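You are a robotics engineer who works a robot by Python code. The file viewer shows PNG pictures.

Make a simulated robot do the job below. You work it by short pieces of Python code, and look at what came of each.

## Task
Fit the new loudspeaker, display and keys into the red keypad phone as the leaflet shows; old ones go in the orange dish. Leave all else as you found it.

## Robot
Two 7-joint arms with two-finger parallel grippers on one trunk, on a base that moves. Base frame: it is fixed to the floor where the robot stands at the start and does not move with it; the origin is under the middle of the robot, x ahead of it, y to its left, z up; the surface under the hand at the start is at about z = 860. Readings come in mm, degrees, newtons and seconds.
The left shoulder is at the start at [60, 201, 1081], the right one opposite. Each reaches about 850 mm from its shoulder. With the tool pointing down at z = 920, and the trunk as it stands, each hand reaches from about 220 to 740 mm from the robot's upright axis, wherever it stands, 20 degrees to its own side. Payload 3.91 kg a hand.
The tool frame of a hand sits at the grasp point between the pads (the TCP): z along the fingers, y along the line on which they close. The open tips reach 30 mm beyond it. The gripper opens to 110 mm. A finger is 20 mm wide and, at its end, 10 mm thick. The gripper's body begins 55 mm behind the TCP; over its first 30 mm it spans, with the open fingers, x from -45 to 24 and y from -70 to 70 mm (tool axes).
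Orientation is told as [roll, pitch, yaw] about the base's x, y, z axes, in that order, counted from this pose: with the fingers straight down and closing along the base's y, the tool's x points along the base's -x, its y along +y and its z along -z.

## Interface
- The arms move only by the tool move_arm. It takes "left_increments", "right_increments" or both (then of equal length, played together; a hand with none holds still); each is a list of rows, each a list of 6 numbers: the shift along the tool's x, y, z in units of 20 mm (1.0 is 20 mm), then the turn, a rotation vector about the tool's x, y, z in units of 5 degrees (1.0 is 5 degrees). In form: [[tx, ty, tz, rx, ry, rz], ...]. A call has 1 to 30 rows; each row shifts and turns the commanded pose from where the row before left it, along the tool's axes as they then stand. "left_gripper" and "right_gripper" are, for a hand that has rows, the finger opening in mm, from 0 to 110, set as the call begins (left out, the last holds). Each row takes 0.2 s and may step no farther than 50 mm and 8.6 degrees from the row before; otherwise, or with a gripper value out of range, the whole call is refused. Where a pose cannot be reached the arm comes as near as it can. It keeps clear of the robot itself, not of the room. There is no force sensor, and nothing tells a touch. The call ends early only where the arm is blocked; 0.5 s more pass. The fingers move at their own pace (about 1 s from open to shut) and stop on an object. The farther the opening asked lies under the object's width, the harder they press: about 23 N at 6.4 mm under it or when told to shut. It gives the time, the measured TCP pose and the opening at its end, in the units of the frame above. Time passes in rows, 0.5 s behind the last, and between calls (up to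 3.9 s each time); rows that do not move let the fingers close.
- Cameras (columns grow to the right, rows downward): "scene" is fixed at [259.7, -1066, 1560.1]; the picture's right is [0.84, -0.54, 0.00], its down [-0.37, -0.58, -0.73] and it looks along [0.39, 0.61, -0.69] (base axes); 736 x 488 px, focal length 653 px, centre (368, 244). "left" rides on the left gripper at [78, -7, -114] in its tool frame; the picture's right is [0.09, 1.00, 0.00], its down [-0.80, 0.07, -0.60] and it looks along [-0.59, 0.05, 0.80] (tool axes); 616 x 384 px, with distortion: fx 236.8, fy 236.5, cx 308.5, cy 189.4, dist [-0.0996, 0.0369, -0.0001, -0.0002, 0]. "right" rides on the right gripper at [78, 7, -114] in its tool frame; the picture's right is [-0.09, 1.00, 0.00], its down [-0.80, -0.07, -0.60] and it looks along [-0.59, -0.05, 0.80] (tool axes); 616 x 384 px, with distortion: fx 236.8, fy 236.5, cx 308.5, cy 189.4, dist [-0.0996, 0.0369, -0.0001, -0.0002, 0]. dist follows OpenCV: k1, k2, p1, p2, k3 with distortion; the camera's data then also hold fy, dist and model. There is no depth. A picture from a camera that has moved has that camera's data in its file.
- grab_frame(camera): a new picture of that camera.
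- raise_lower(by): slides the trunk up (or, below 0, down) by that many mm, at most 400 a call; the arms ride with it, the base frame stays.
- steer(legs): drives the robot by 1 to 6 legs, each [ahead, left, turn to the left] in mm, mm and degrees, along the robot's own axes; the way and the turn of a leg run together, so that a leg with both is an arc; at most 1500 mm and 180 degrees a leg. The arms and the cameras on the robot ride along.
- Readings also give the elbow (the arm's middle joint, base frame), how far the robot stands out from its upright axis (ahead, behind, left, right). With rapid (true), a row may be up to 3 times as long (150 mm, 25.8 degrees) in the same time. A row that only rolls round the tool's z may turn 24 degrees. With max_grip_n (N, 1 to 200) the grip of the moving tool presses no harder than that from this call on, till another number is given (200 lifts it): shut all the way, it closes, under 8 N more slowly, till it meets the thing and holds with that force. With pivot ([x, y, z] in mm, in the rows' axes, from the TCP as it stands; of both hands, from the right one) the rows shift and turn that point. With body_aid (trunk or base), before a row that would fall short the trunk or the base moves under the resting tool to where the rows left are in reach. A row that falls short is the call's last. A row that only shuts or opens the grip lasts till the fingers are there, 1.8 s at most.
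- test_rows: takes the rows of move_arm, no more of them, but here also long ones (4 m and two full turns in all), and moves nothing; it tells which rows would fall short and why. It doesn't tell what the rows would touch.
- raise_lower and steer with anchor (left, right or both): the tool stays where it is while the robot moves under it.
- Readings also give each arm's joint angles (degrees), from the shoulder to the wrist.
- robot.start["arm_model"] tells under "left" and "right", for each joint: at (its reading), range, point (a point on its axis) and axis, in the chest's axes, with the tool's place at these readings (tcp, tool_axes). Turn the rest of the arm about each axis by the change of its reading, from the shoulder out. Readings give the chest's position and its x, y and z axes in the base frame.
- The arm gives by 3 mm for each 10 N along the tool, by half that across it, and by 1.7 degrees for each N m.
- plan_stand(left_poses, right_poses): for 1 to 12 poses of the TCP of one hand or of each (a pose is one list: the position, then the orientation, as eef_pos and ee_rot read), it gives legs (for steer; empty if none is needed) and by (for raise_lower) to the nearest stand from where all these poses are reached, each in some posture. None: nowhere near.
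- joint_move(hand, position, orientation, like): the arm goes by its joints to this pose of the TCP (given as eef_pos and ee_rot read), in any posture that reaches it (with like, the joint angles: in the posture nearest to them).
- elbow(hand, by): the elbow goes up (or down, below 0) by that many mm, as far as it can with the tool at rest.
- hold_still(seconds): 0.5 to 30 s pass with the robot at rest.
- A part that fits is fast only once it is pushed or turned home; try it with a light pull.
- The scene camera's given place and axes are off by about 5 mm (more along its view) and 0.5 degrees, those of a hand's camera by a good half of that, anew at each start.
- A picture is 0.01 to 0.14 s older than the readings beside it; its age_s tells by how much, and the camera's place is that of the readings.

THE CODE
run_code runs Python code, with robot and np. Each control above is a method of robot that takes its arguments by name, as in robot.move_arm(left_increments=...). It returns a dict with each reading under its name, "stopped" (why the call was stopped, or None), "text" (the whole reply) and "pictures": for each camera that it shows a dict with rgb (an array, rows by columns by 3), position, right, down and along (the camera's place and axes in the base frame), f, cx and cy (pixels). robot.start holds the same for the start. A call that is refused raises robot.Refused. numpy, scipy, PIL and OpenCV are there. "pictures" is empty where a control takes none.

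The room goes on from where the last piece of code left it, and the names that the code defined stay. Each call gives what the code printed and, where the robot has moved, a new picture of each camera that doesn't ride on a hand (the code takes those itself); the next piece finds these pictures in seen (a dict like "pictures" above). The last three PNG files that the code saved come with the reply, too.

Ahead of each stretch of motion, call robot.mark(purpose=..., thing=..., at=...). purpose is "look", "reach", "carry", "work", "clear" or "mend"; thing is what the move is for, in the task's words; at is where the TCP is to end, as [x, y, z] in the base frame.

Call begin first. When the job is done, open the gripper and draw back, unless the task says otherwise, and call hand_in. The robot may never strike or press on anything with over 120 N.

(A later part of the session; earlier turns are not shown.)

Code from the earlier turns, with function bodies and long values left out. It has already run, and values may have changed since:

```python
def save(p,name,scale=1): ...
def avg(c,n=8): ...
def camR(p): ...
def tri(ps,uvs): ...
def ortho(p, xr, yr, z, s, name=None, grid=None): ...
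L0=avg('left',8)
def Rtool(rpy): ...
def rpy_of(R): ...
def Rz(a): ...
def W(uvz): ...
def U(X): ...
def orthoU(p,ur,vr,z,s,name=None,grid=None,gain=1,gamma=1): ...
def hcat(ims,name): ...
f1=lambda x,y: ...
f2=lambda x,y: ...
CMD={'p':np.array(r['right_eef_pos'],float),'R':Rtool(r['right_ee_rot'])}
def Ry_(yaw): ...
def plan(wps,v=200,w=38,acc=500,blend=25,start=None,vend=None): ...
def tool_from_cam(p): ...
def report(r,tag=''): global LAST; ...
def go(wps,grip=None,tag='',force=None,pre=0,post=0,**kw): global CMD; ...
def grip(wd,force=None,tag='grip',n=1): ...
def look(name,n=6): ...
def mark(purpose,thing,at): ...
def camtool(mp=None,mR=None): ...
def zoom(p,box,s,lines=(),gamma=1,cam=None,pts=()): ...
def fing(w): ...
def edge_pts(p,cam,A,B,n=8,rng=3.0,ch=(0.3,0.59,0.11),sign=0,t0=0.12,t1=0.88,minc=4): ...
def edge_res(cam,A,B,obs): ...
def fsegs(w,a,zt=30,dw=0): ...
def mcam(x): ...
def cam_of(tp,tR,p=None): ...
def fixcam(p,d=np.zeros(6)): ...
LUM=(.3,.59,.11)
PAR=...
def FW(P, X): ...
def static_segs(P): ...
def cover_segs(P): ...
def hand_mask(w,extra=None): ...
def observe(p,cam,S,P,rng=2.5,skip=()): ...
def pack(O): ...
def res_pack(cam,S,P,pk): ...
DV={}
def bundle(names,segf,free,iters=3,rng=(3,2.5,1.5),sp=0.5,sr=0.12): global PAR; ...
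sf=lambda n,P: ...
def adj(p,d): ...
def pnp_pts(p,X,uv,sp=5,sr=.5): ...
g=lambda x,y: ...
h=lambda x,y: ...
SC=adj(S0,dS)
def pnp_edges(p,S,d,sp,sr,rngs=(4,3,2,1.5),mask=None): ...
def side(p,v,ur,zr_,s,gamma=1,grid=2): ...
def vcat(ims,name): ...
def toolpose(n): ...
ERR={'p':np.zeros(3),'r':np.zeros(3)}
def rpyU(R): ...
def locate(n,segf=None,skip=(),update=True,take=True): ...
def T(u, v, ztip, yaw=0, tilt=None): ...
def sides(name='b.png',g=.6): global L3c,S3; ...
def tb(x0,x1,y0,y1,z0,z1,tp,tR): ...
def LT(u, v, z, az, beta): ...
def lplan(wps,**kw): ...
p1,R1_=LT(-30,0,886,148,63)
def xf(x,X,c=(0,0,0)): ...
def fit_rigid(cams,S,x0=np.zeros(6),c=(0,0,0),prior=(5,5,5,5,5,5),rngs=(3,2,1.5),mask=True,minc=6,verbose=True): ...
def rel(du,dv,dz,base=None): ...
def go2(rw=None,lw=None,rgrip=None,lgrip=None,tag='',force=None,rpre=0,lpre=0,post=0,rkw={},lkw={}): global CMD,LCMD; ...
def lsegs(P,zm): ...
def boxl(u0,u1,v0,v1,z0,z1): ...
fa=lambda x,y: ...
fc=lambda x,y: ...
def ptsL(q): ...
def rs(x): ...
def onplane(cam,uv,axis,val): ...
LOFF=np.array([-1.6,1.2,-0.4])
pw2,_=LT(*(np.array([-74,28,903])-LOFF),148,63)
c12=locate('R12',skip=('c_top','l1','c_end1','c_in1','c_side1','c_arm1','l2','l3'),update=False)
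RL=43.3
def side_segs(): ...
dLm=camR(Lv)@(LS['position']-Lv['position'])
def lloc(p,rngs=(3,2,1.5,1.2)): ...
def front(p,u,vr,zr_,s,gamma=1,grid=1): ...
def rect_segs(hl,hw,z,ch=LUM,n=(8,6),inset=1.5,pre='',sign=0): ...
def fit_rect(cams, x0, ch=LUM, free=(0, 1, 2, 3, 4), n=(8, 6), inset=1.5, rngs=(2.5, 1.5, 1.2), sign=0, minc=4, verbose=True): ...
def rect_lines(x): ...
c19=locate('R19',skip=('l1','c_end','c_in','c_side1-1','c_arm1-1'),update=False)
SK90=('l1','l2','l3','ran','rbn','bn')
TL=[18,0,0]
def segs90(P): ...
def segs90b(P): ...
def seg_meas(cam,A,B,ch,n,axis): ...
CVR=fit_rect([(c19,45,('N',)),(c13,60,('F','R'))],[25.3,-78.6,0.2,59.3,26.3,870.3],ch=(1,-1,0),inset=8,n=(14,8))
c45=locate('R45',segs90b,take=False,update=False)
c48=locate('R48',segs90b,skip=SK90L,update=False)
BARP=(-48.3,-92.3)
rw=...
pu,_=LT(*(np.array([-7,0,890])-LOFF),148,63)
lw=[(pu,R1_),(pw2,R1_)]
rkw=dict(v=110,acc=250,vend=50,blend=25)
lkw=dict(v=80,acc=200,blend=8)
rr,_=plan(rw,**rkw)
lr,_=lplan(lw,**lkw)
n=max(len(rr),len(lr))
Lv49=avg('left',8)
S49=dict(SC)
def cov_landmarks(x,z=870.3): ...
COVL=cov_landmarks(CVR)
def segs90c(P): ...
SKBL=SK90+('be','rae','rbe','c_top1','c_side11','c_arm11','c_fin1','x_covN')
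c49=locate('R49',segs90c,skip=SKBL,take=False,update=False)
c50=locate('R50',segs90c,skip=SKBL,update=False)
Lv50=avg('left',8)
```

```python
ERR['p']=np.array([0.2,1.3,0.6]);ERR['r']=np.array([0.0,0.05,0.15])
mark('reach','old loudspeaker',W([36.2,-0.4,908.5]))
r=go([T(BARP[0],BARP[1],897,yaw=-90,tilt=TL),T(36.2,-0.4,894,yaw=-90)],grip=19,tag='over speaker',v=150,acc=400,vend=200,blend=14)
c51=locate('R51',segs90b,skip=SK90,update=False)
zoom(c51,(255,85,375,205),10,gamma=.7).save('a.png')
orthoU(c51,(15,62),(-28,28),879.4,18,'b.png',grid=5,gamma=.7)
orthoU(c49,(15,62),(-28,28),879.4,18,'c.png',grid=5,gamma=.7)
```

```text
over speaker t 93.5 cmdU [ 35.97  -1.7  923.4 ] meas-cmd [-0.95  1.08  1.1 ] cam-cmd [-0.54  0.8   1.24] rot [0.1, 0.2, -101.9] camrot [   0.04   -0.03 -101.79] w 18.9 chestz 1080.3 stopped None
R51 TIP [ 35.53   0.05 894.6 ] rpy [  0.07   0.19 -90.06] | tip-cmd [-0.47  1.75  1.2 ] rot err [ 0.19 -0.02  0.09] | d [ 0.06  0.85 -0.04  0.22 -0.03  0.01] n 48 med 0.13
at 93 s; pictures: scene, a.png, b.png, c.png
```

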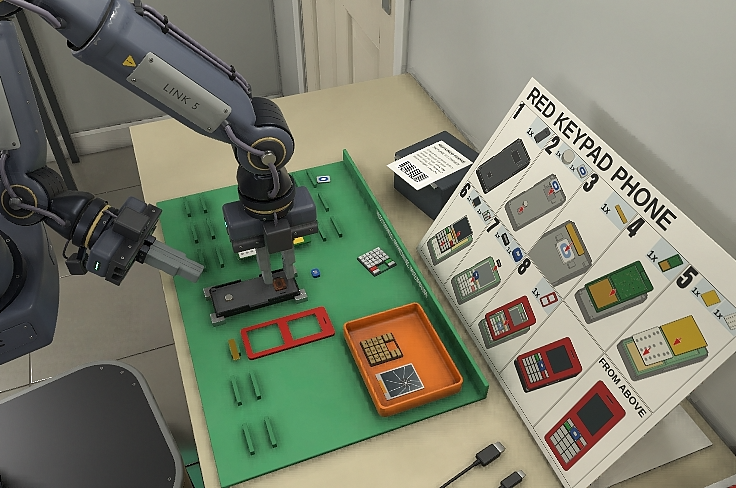

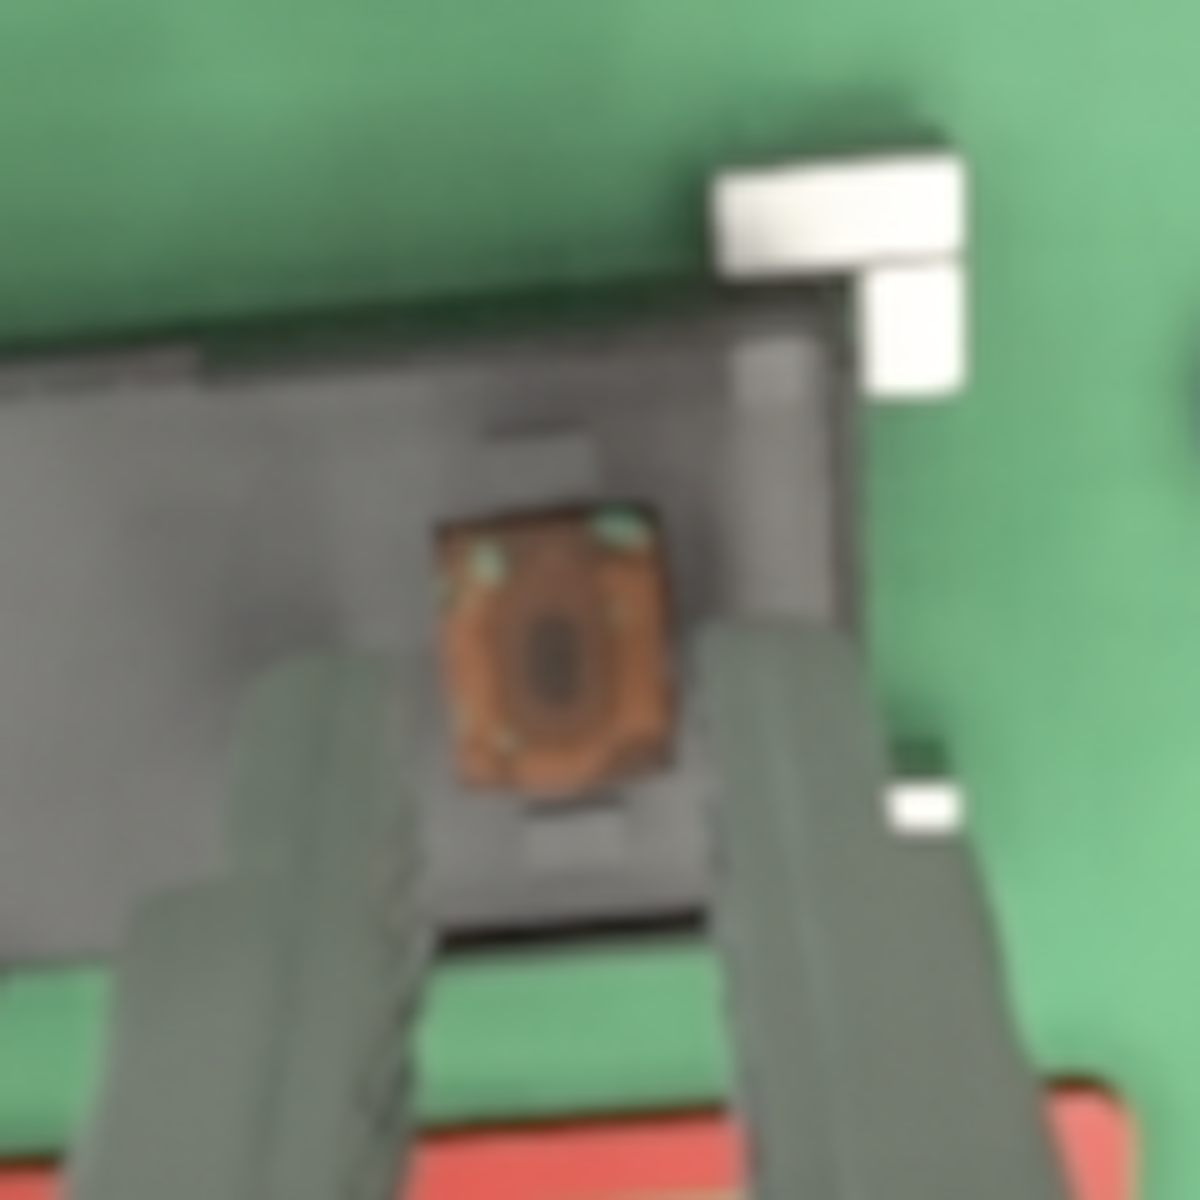

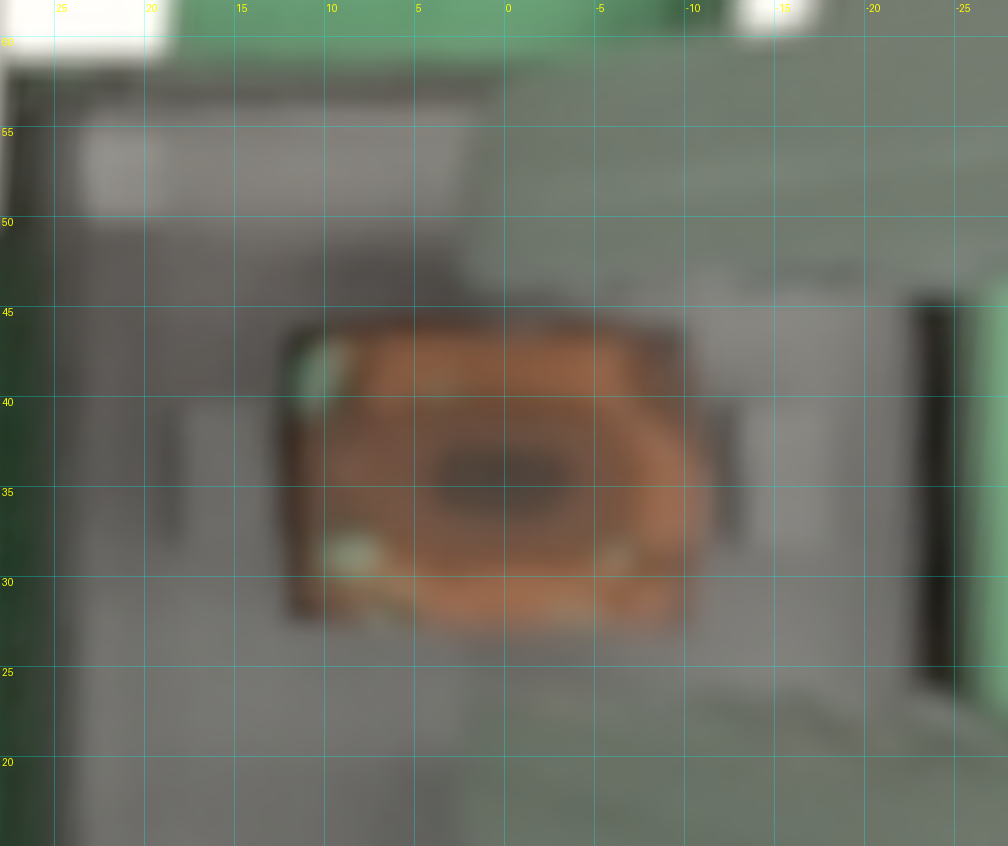

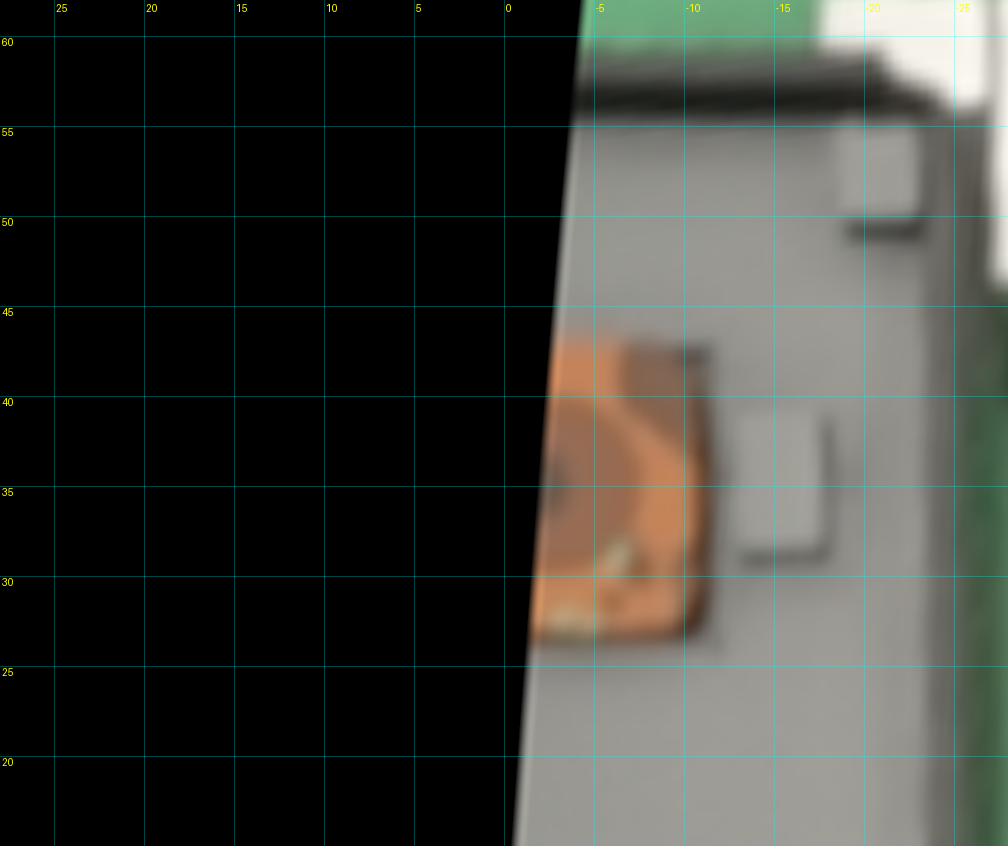

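```python
ERR['p']=np.array([-0.2,1.55,1.0]);ERR['r']=np.array([0.05,0.0,0.1])
r=go([T(35.4,0.1,878.2,yaw=-90)],tag='at speaker',v=30,acc=100,vend=30)
c52=locate('R52',segs90b,skip=SK90,update=False)
zoom(c52,(255,95,375,215),9,gamma=.7).save('a.png')
```

```text
at speaker t 95.0 cmdU [ 35.6   -1.42 907.2 ] meas-cmd [0.64 0.35 1.3 ] cam-cmd [-1.21  0.51  0.75] rot [-0.2, -0.3, -101.8] camrot [  -0.31   -0.31 -101.73] w 18.9 chestz 1080.3 stopped None
R52 TIP [ 35.69  -0.19 878.6 ] rpy [ -0.25  -0.21 -90.04] | tip-cmd [0.09 1.26 1.4 ] rot err [-0.16  0.25  0.06] | d [ 1.43  0.84  0.64  0.09 -0.06 -0.02] n 44 med 0.17
at 95 s; pictures: scene, a.png
```

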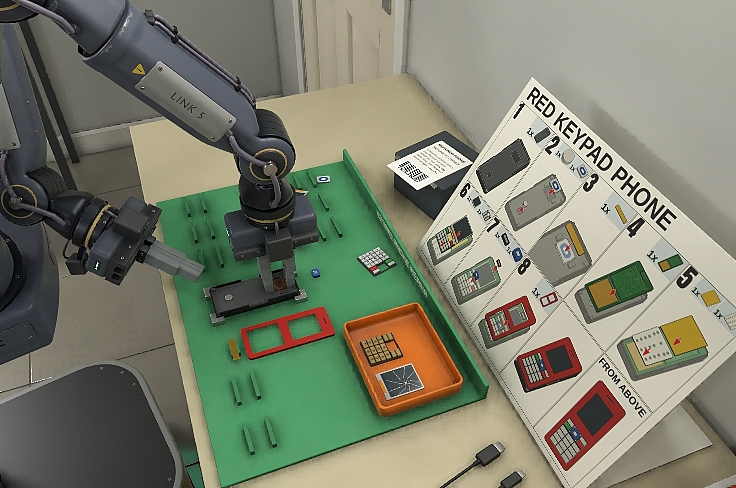

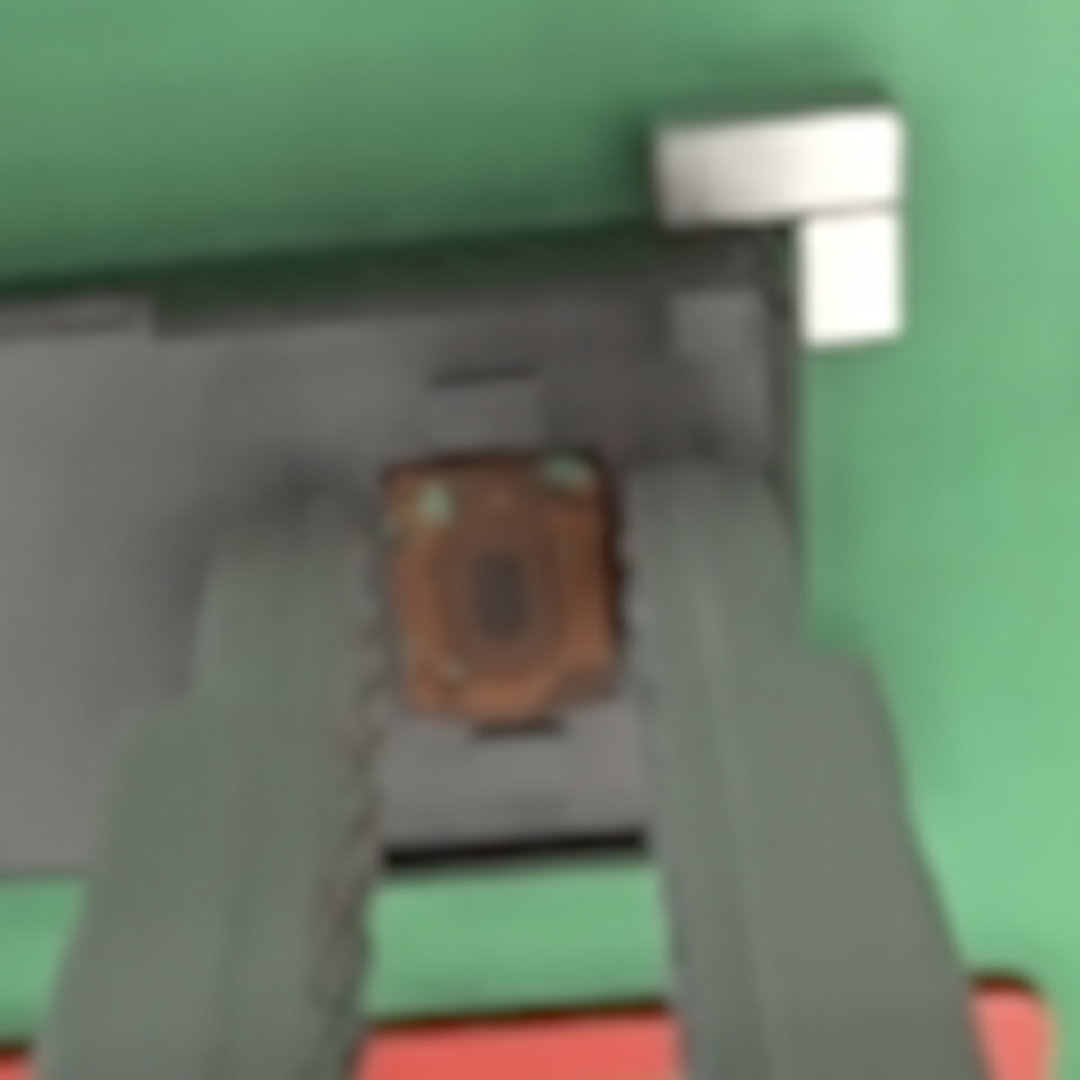

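```python
mark('work','old loudspeaker',W([35.6,0,912]))
r=go([rel(0,0,0.3)],grip=0,force=8,tag='close',v=5,acc=30,post=5)
c53=locate('R53',segs90b,skip=SK90,update=False)
if r['right_gripper_width']>12:
    r=go([rel(0,0,3.2)],tag='lift',v=8,acc=40)
c54=locate('R54',segs90b,skip=SK90,update=False)
Lv54=avg('left',8)
hcat([zoom(c53,(255,95,375,215),7,gamma=.7),zoom(c54,(255,95,375,215),7,gamma=.7)],'a.png');zoom(Lv54,(240,90,400,150),10,gamma=.6).rotate(180).save('c.png')
```

```text
close t 96.8 cmdU [ 35.6   -1.42 907.5 ] meas-cmd [0.66 0.25 1.1 ] cam-cmd [-0.84  0.62  0.07] rot [-0.5, -0.2, -101.8] camrot [  -0.33   -0.1  -101.78] w 15.4 chestz 1080.3 stopped None
R53 TIP [ 35.65  -0.13 878.67] rpy [ -0.35   0.1  -90.05] | tip-cmd [0.05 1.32 1.17] rot err [0.15 0.35 0.05] | d [1.08 0.62 1.1  0.19 0.03 0.01] n 48 med 0.16
lift t 97.5 cmdU [ 35.6   -1.42 910.7 ] meas-cmd [-0.78  1.28 -0.3 ] cam-cmd [ 0.37  2.09 -0.54] rot [-0.5, -0.2, -101.8] camrot [  -0.34   -0.16 -101.83] w 15.4 chestz 1080.3 stopped None
R54 TIP [ 36.02   0.35 881.15] rpy [ -0.34   0.05 -90.03] | tip-cmd [0.42 1.8  0.45] rot err [0.1  0.34 0.07] | d [ 0.22 -0.35  0.99  0.22 -0.    0.09] n 48 med 0.14
at 98 s; pictures: scene, a.png, c.png
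```

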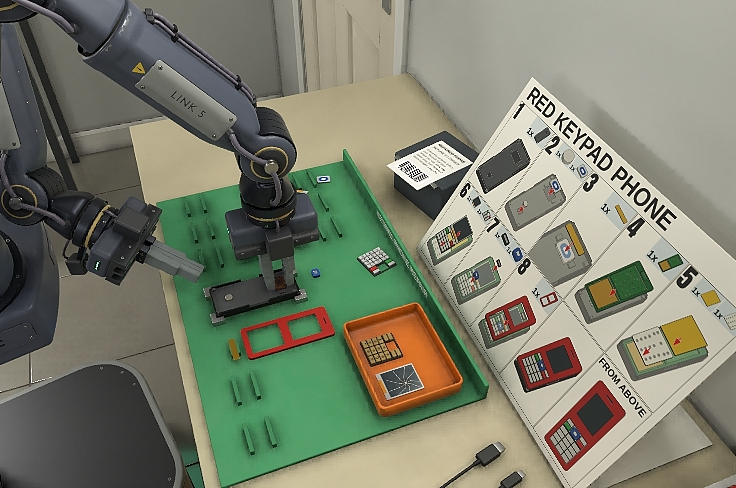

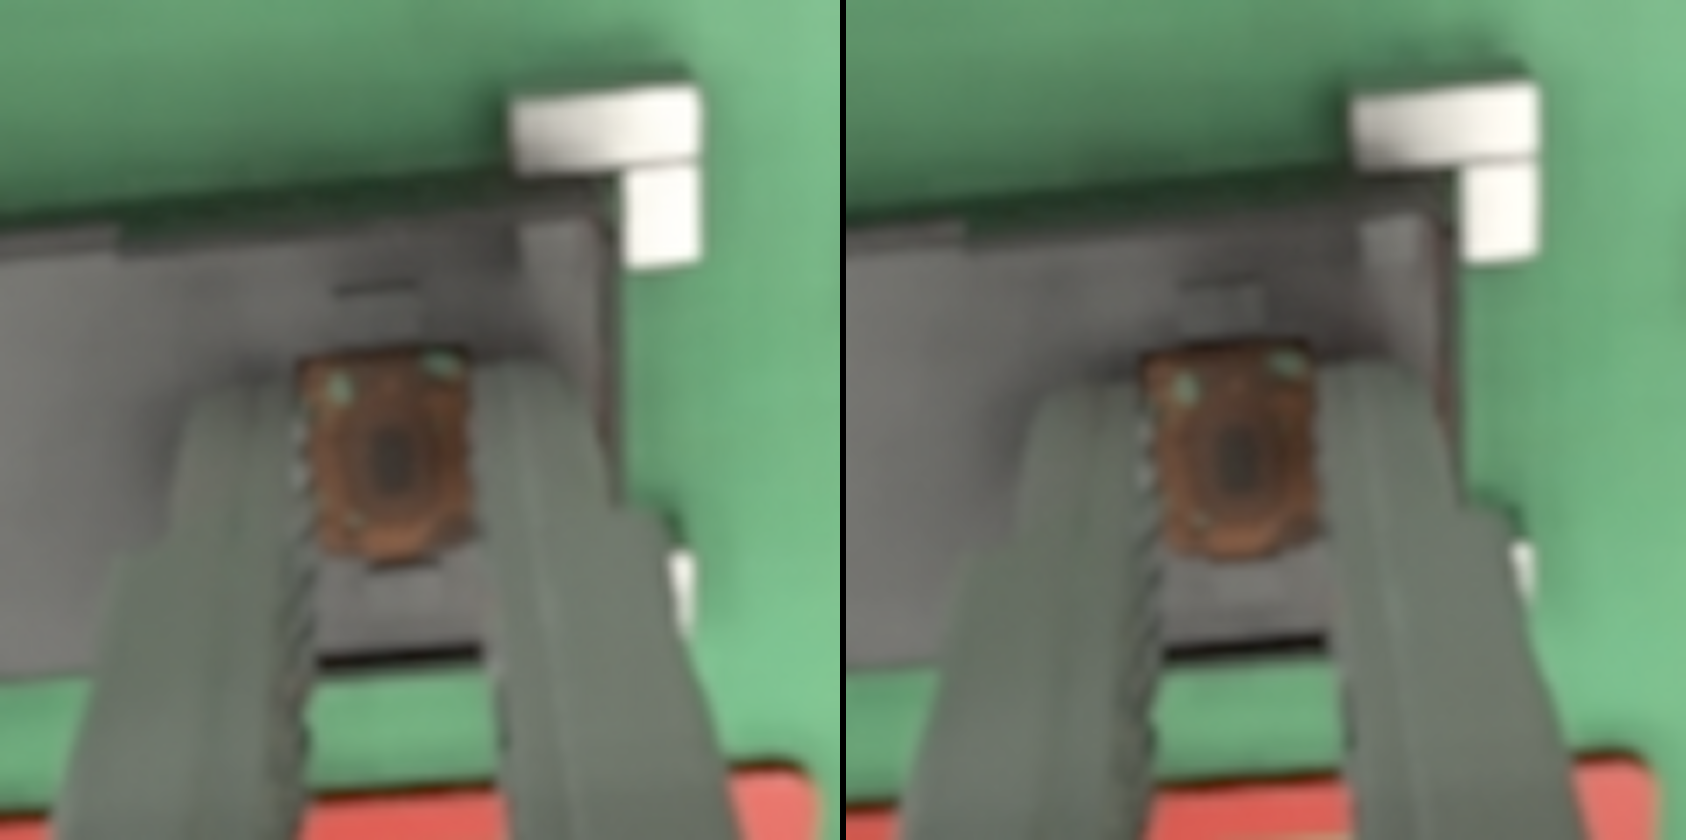

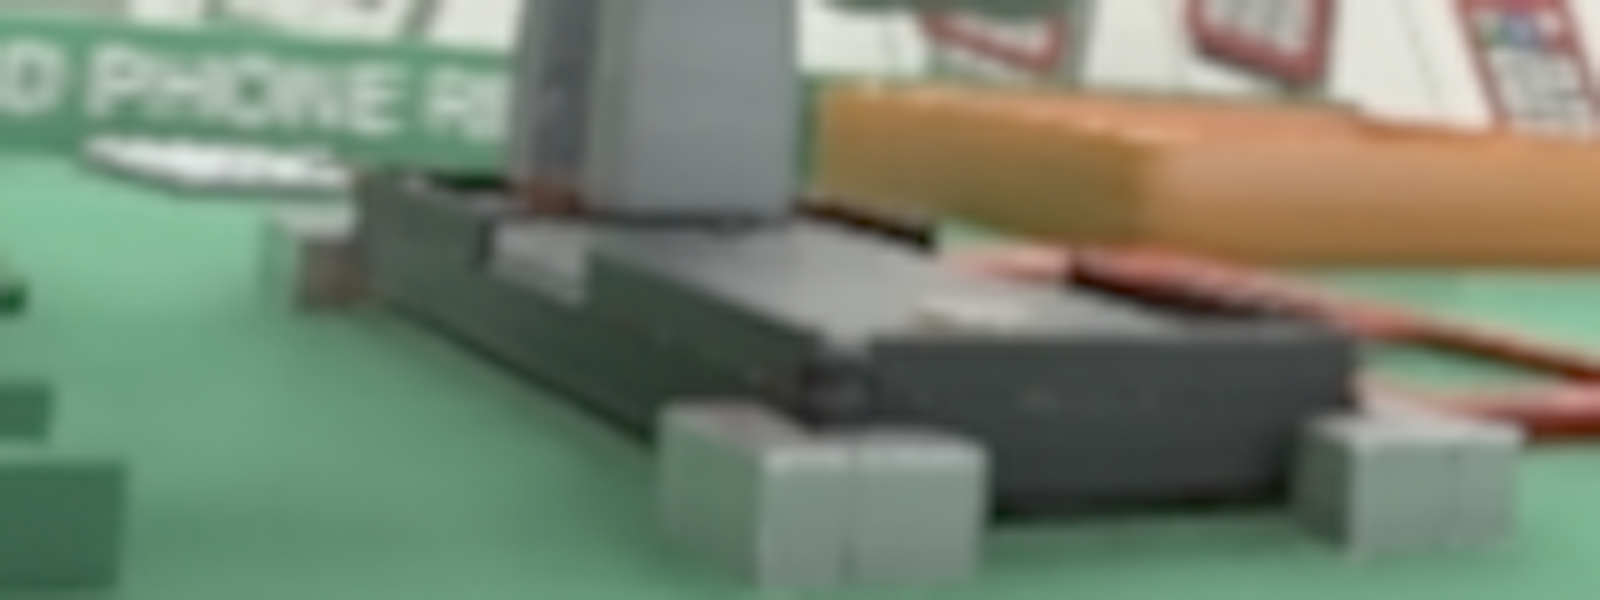

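```python
mark('carry','old loudspeaker',W([176,-150,902]))
r=go([rel(0,0,12)],tag='lift',v=50,acc=200)
c55=locate('R55',segs90b,skip=SK90,update=False)
Lv55=avg('left',10);LS55=lloc(Lv55)
hcat([front(LS55,27.5,(-15,30),(876,898),18,.7),zoom(c55,(275,105,355,185),9,gamma=.7)],'c.png')
L0c=adj(L0,np.r_[camR(L0).T@dLm,0,0,0]); 
d0=pnp_edges(L0c,{k:v for k,v in static_segs(PAR).items() if k[0]=='l' and 'n' in k and not k.startswith('l3an')}|{k+'f%d'%j:([PAR[k]+1,PAR['lv%d'%j]+RL,PAR['zr']],[PAR[k]+4,PAR['lv%d'%j]+RL,PAR['zr']],LUM,1) for k in('l1a','l1b','l2a','l2b','l3b') for j in range(3)},np.zeros(6),1,.2,rngs=(2.5,2,1.5)); L0c=adj(L0c,d0)
hcat([orthoU(c,(140,215),(180,250),868.6,7,grid=5) for c in (c19,SC,L0c)],'a.png')
hcat([orthoU(c,(60,160),(135,235),870,5,grid=10) for c in (c19,SC,L0c)],'b.png')
```

```text
lift t 98.4 cmdU [ 35.6   -1.42 922.7 ] meas-cmd [-0.9   1.35  0.9 ] cam-cmd [-0.39  0.41  0.39] rot [-0.5, -0.2, -101.8] camrot [  -0.33   -0.25 -101.8 ] w 15.4 chestz 1080.3 stopped None
R55 TIP [ 35.73  -0.14 893.91] rpy [ -0.32   0.09 -90.07] | tip-cmd [0.13 1.31 1.21] rot err [0.14 0.32 0.03] | d [ 0.69  0.83  0.83  0.34 -0.01  0.02] n 49 med 0.16
[-0.72 -1.07 -1.05  0.2  -0.26  0.12] 77 0.14
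[ 1.57 -3.17 -0.6   0.17  0.16  0.04] 86 0.06
at 98 s; pictures: scene, c.png, a.png, b.png
```

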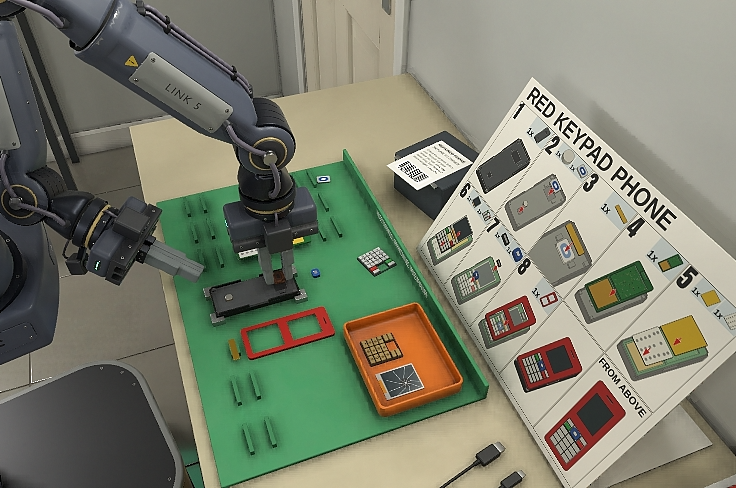

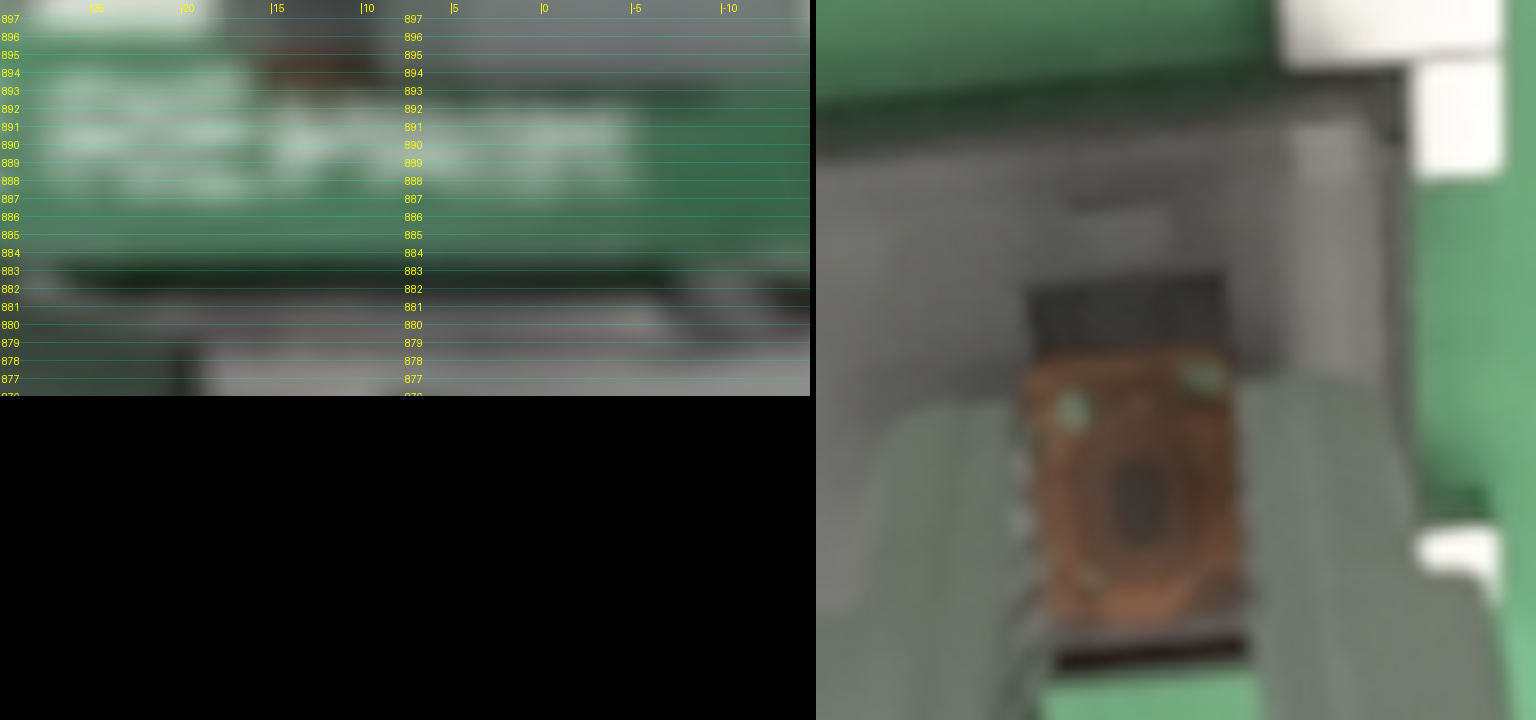

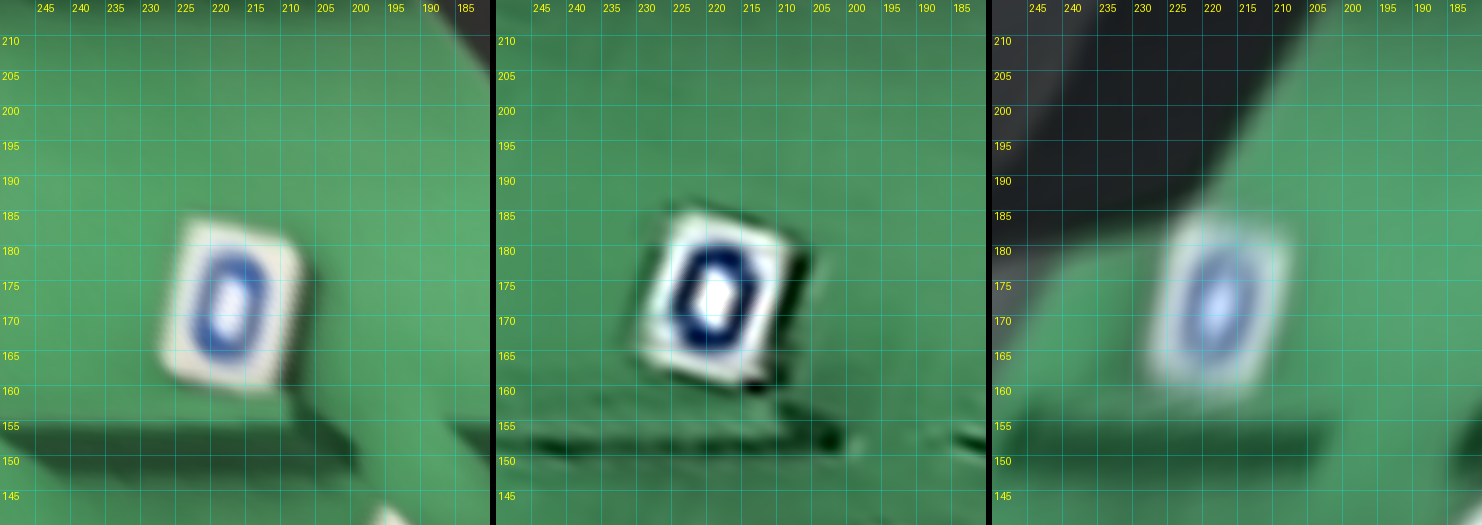

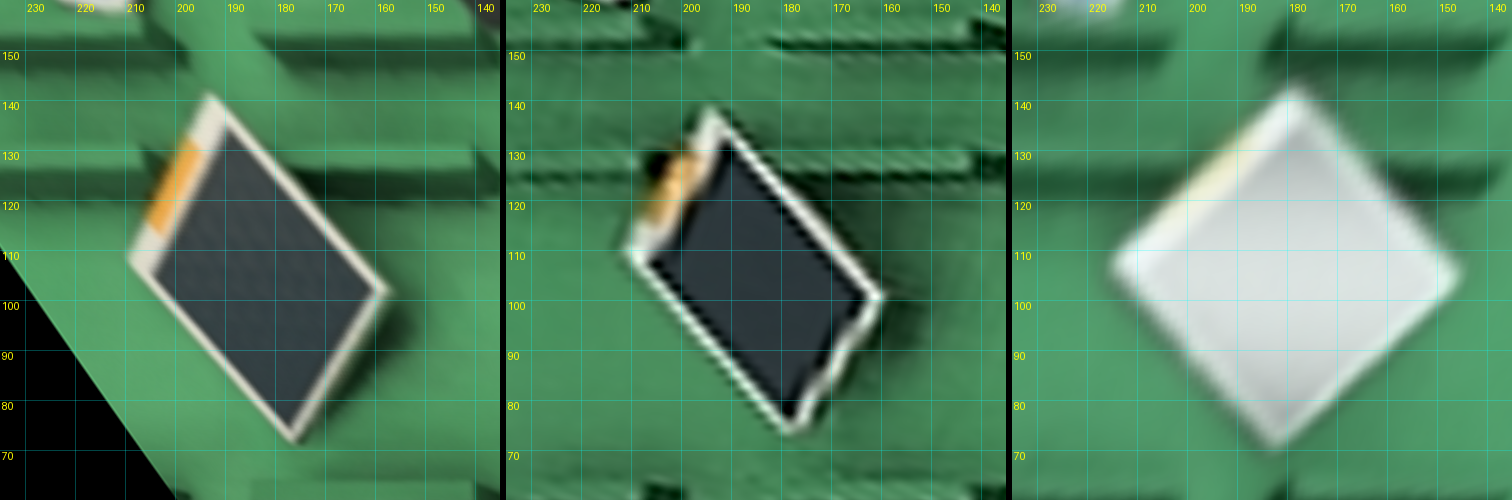

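```python
import inspect
p=avg('right'); save(p,'a.png',2)
s=avg('scene'); save(s,'b.png',1.6)
```

```text
at 98 s; pictures: a.png, b.png
```

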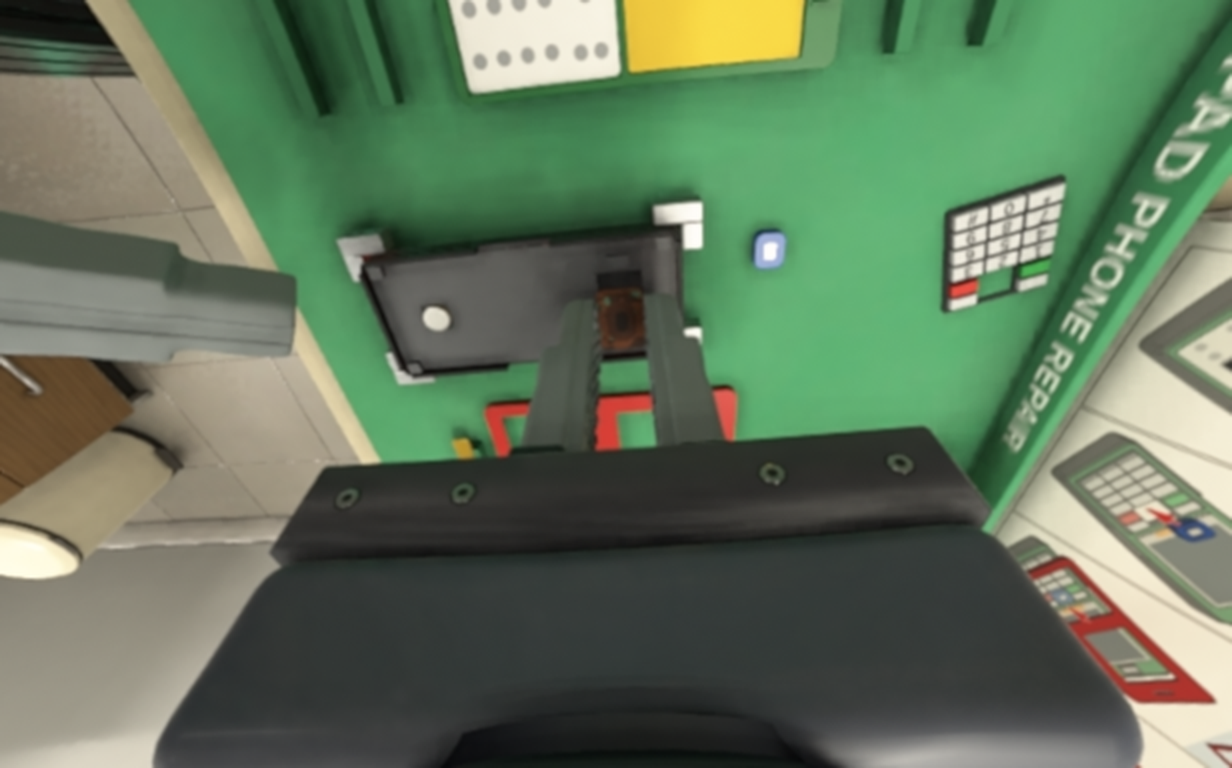

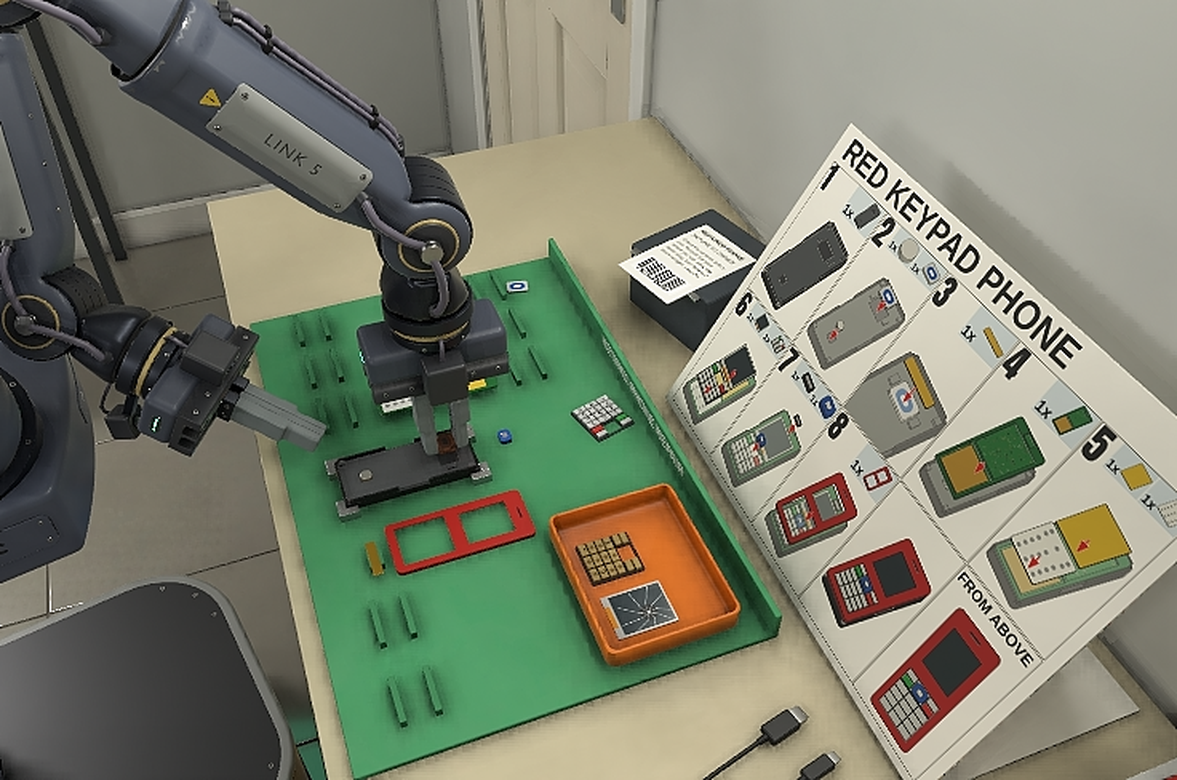

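```python
sc=dict(SC); sc['rgb']=s['rgb']
bl=onplane(sc,np.array([[667/1.6,397/1.6]]),2,861); print(bl)
br=onplane(sc,np.array([[905/1.6,770/1.6]]),2,861); print(br)
print(onplane(sc,np.array([[850/1.6,124/1.6]]),1,bl[1]))
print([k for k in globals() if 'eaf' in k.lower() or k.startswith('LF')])
orthoU(sc,(70,240),(-260,-90),870,5,'a.png',grid=20)
```

```text
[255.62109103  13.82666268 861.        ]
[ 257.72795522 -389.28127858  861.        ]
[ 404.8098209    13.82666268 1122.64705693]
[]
at 98 s; pictures: a.png
```

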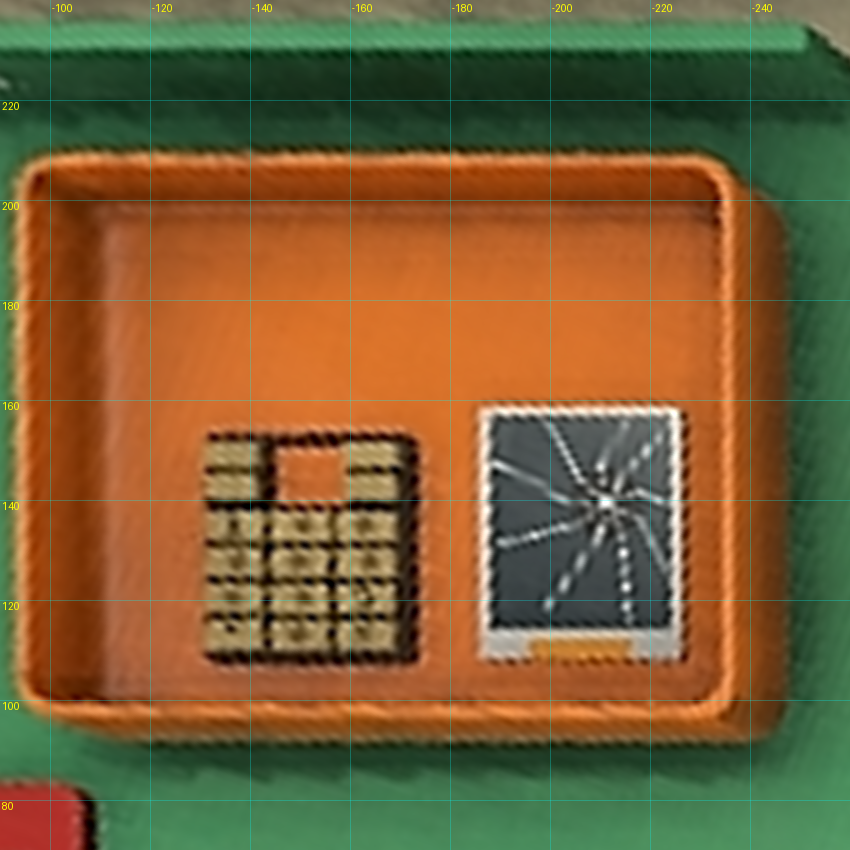

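```python
ERR['p']=np.array([-0.8,1.2,0.8]); ERR['r']=np.array([0.05,0,0.1])
pe=T(175,-150,870.9,-15)
mark('carry','old loudspeaker',pe[0])
go([T(40,-4,915,-86),T(175,-150,915,-15),pe],tag='to dish',vend=150,blend=22)
p=look('c60'); save(p,'a.png',2)
```

```text
to dish t 102.0 cmdU [ 175.8  -151.17  900.1 ] meas-cmd [0.02 0.92 0.6 ] cam-cmd [0.4  0.41 0.51] rot [0.1, 0.2, -26.7] camrot [  0.13   0.05 -26.59] w 15.4 chestz 1080.2 stopped None
at 102 s; pictures: scene, a.png
```

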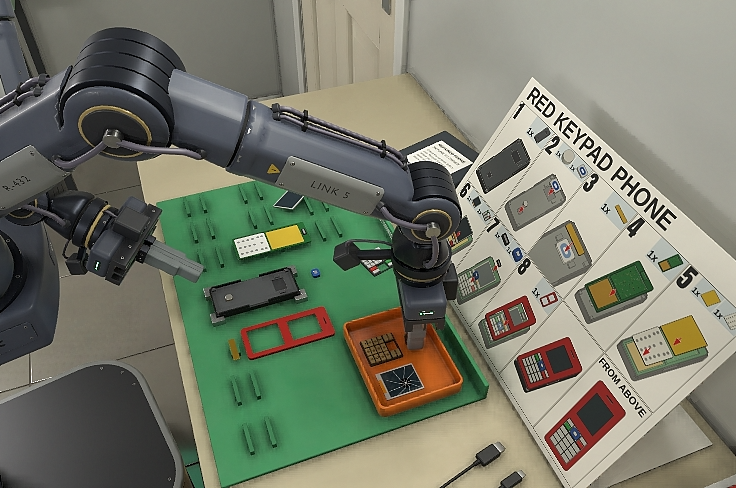

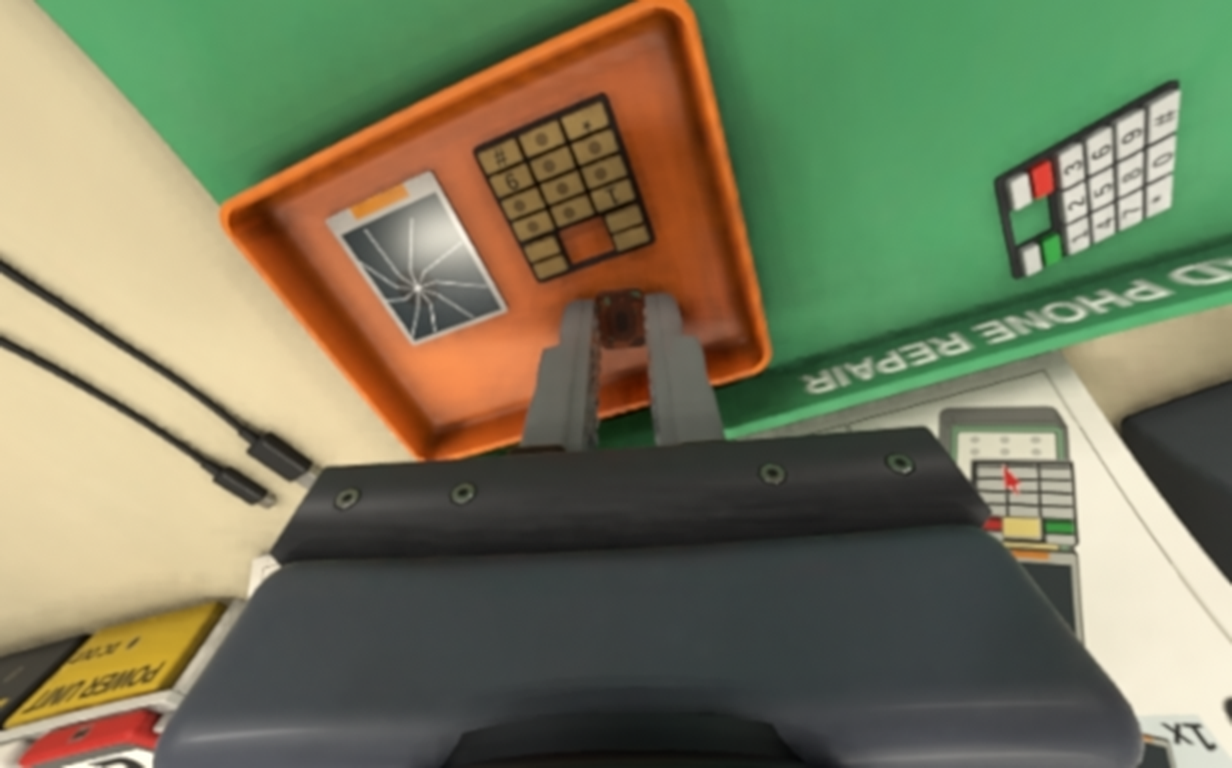

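```python
S60=avg('scene')
mark('clear','old loudspeaker',rel(0,0,40)[0])
grip(24,tag='release')
ph=T(170,217.7,890,-15)
mark('reach','new loudspeaker',ph[0])
go([rel(0,0,45),T(168,150,915,-15),ph],tag='to new speaker',blend=30,v=240)
p=look('c61'); save(p,'a.png',2)
S61=avg('scene')
```

```text
release t 102.5 cmdU [ 175.8  -151.17  900.1 ] meas-cmd [0.13 0.43 0.2 ] cam-cmd [-0.26 -0.57 -0.16] rot [0.2, 0.3, -26.7] camrot [  0.11   0.11 -26.62] w 23.3 chestz 1080.2 stopped None
to new speaker t 105.2 cmdU [170.8  216.53 919.2 ] meas-cmd [-1.02  0.85 -0.4 ] cam-cmd [-0.52  0.85 -0.77] rot [0.0, 0.2, -26.8] camrot [  0.02   0.05 -26.7 ] w 23.3 chestz 1081.0 stopped None
at 105 s; pictures: scene, a.png
```

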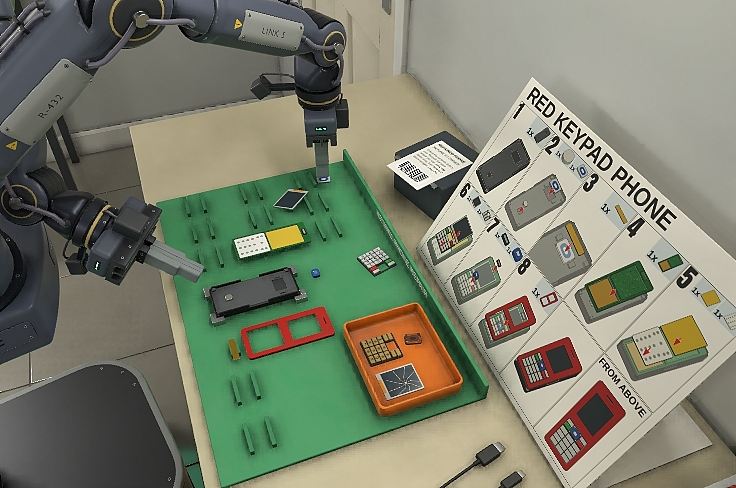

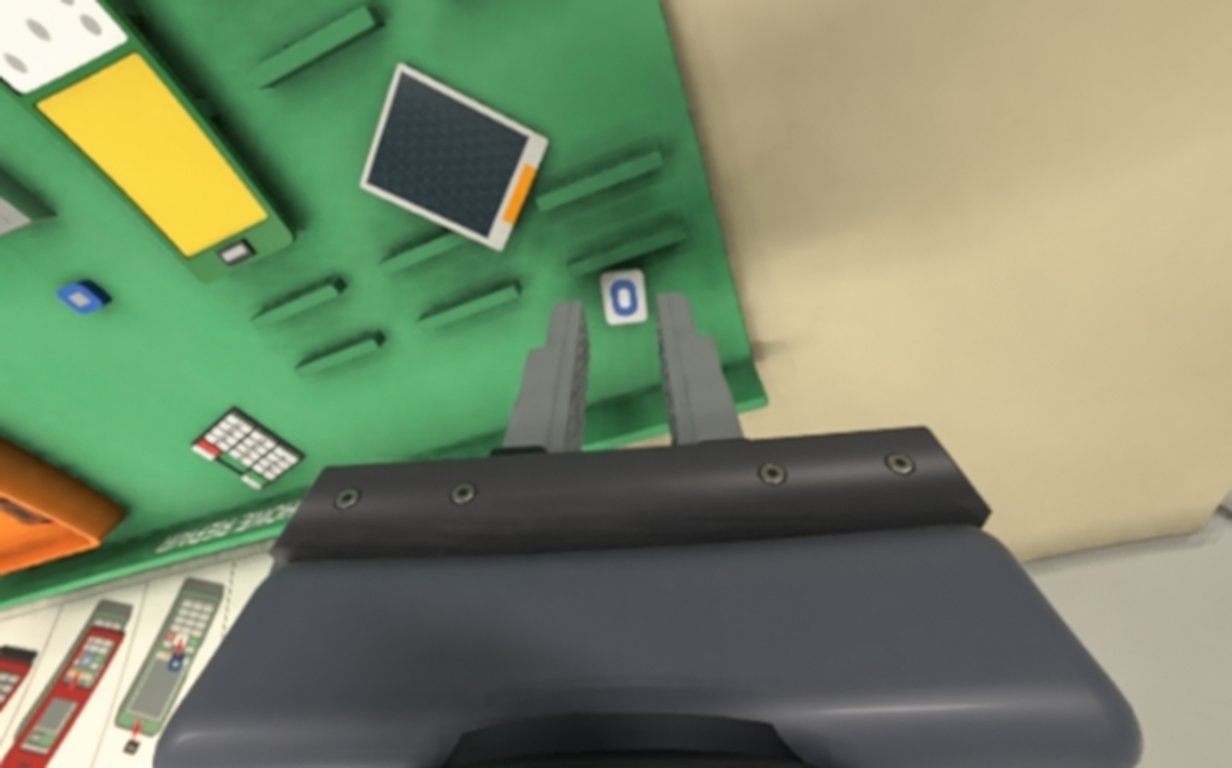

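```python
cam=fixcam(p); DV['c61']=np.zeros(6)
tp,tR=toolpose('c61'); print('TIP',U(tp+tR@[0,0,30]),rpyU(tR))
x=fit_rect([(cam,p['w'],())],[171.3,217.7,-15,11,8,868.4],free=(0,1,2,3,4),rngs=(4,2.5,1.5,1.2),inset=2.5,n=(8,6))
SPK=x
hcat([orthoU(cam,(140,200),(190,245),868.4,12,grid=5), zoom(p,(270,110,350,190),9,lines=rect_lines(x),cam=cam)],'a.png')
```

```text
TIP [170.25964651 217.39519441 888.42830816] [  0.02182772   0.05100506 -14.98535703]
rect u,v,yaw,hl,hw,z [171.21 218.23 -13.49  11.12   8.07 868.4 ] sd [0.06 0.05 0.47 0.06 0.05]
    {'L': (8, 0.0), 'R': (8, -0.02), 'F': (6, -0.01), 'N': (6, -0.0)}
at 105 s; pictures: a.png
```

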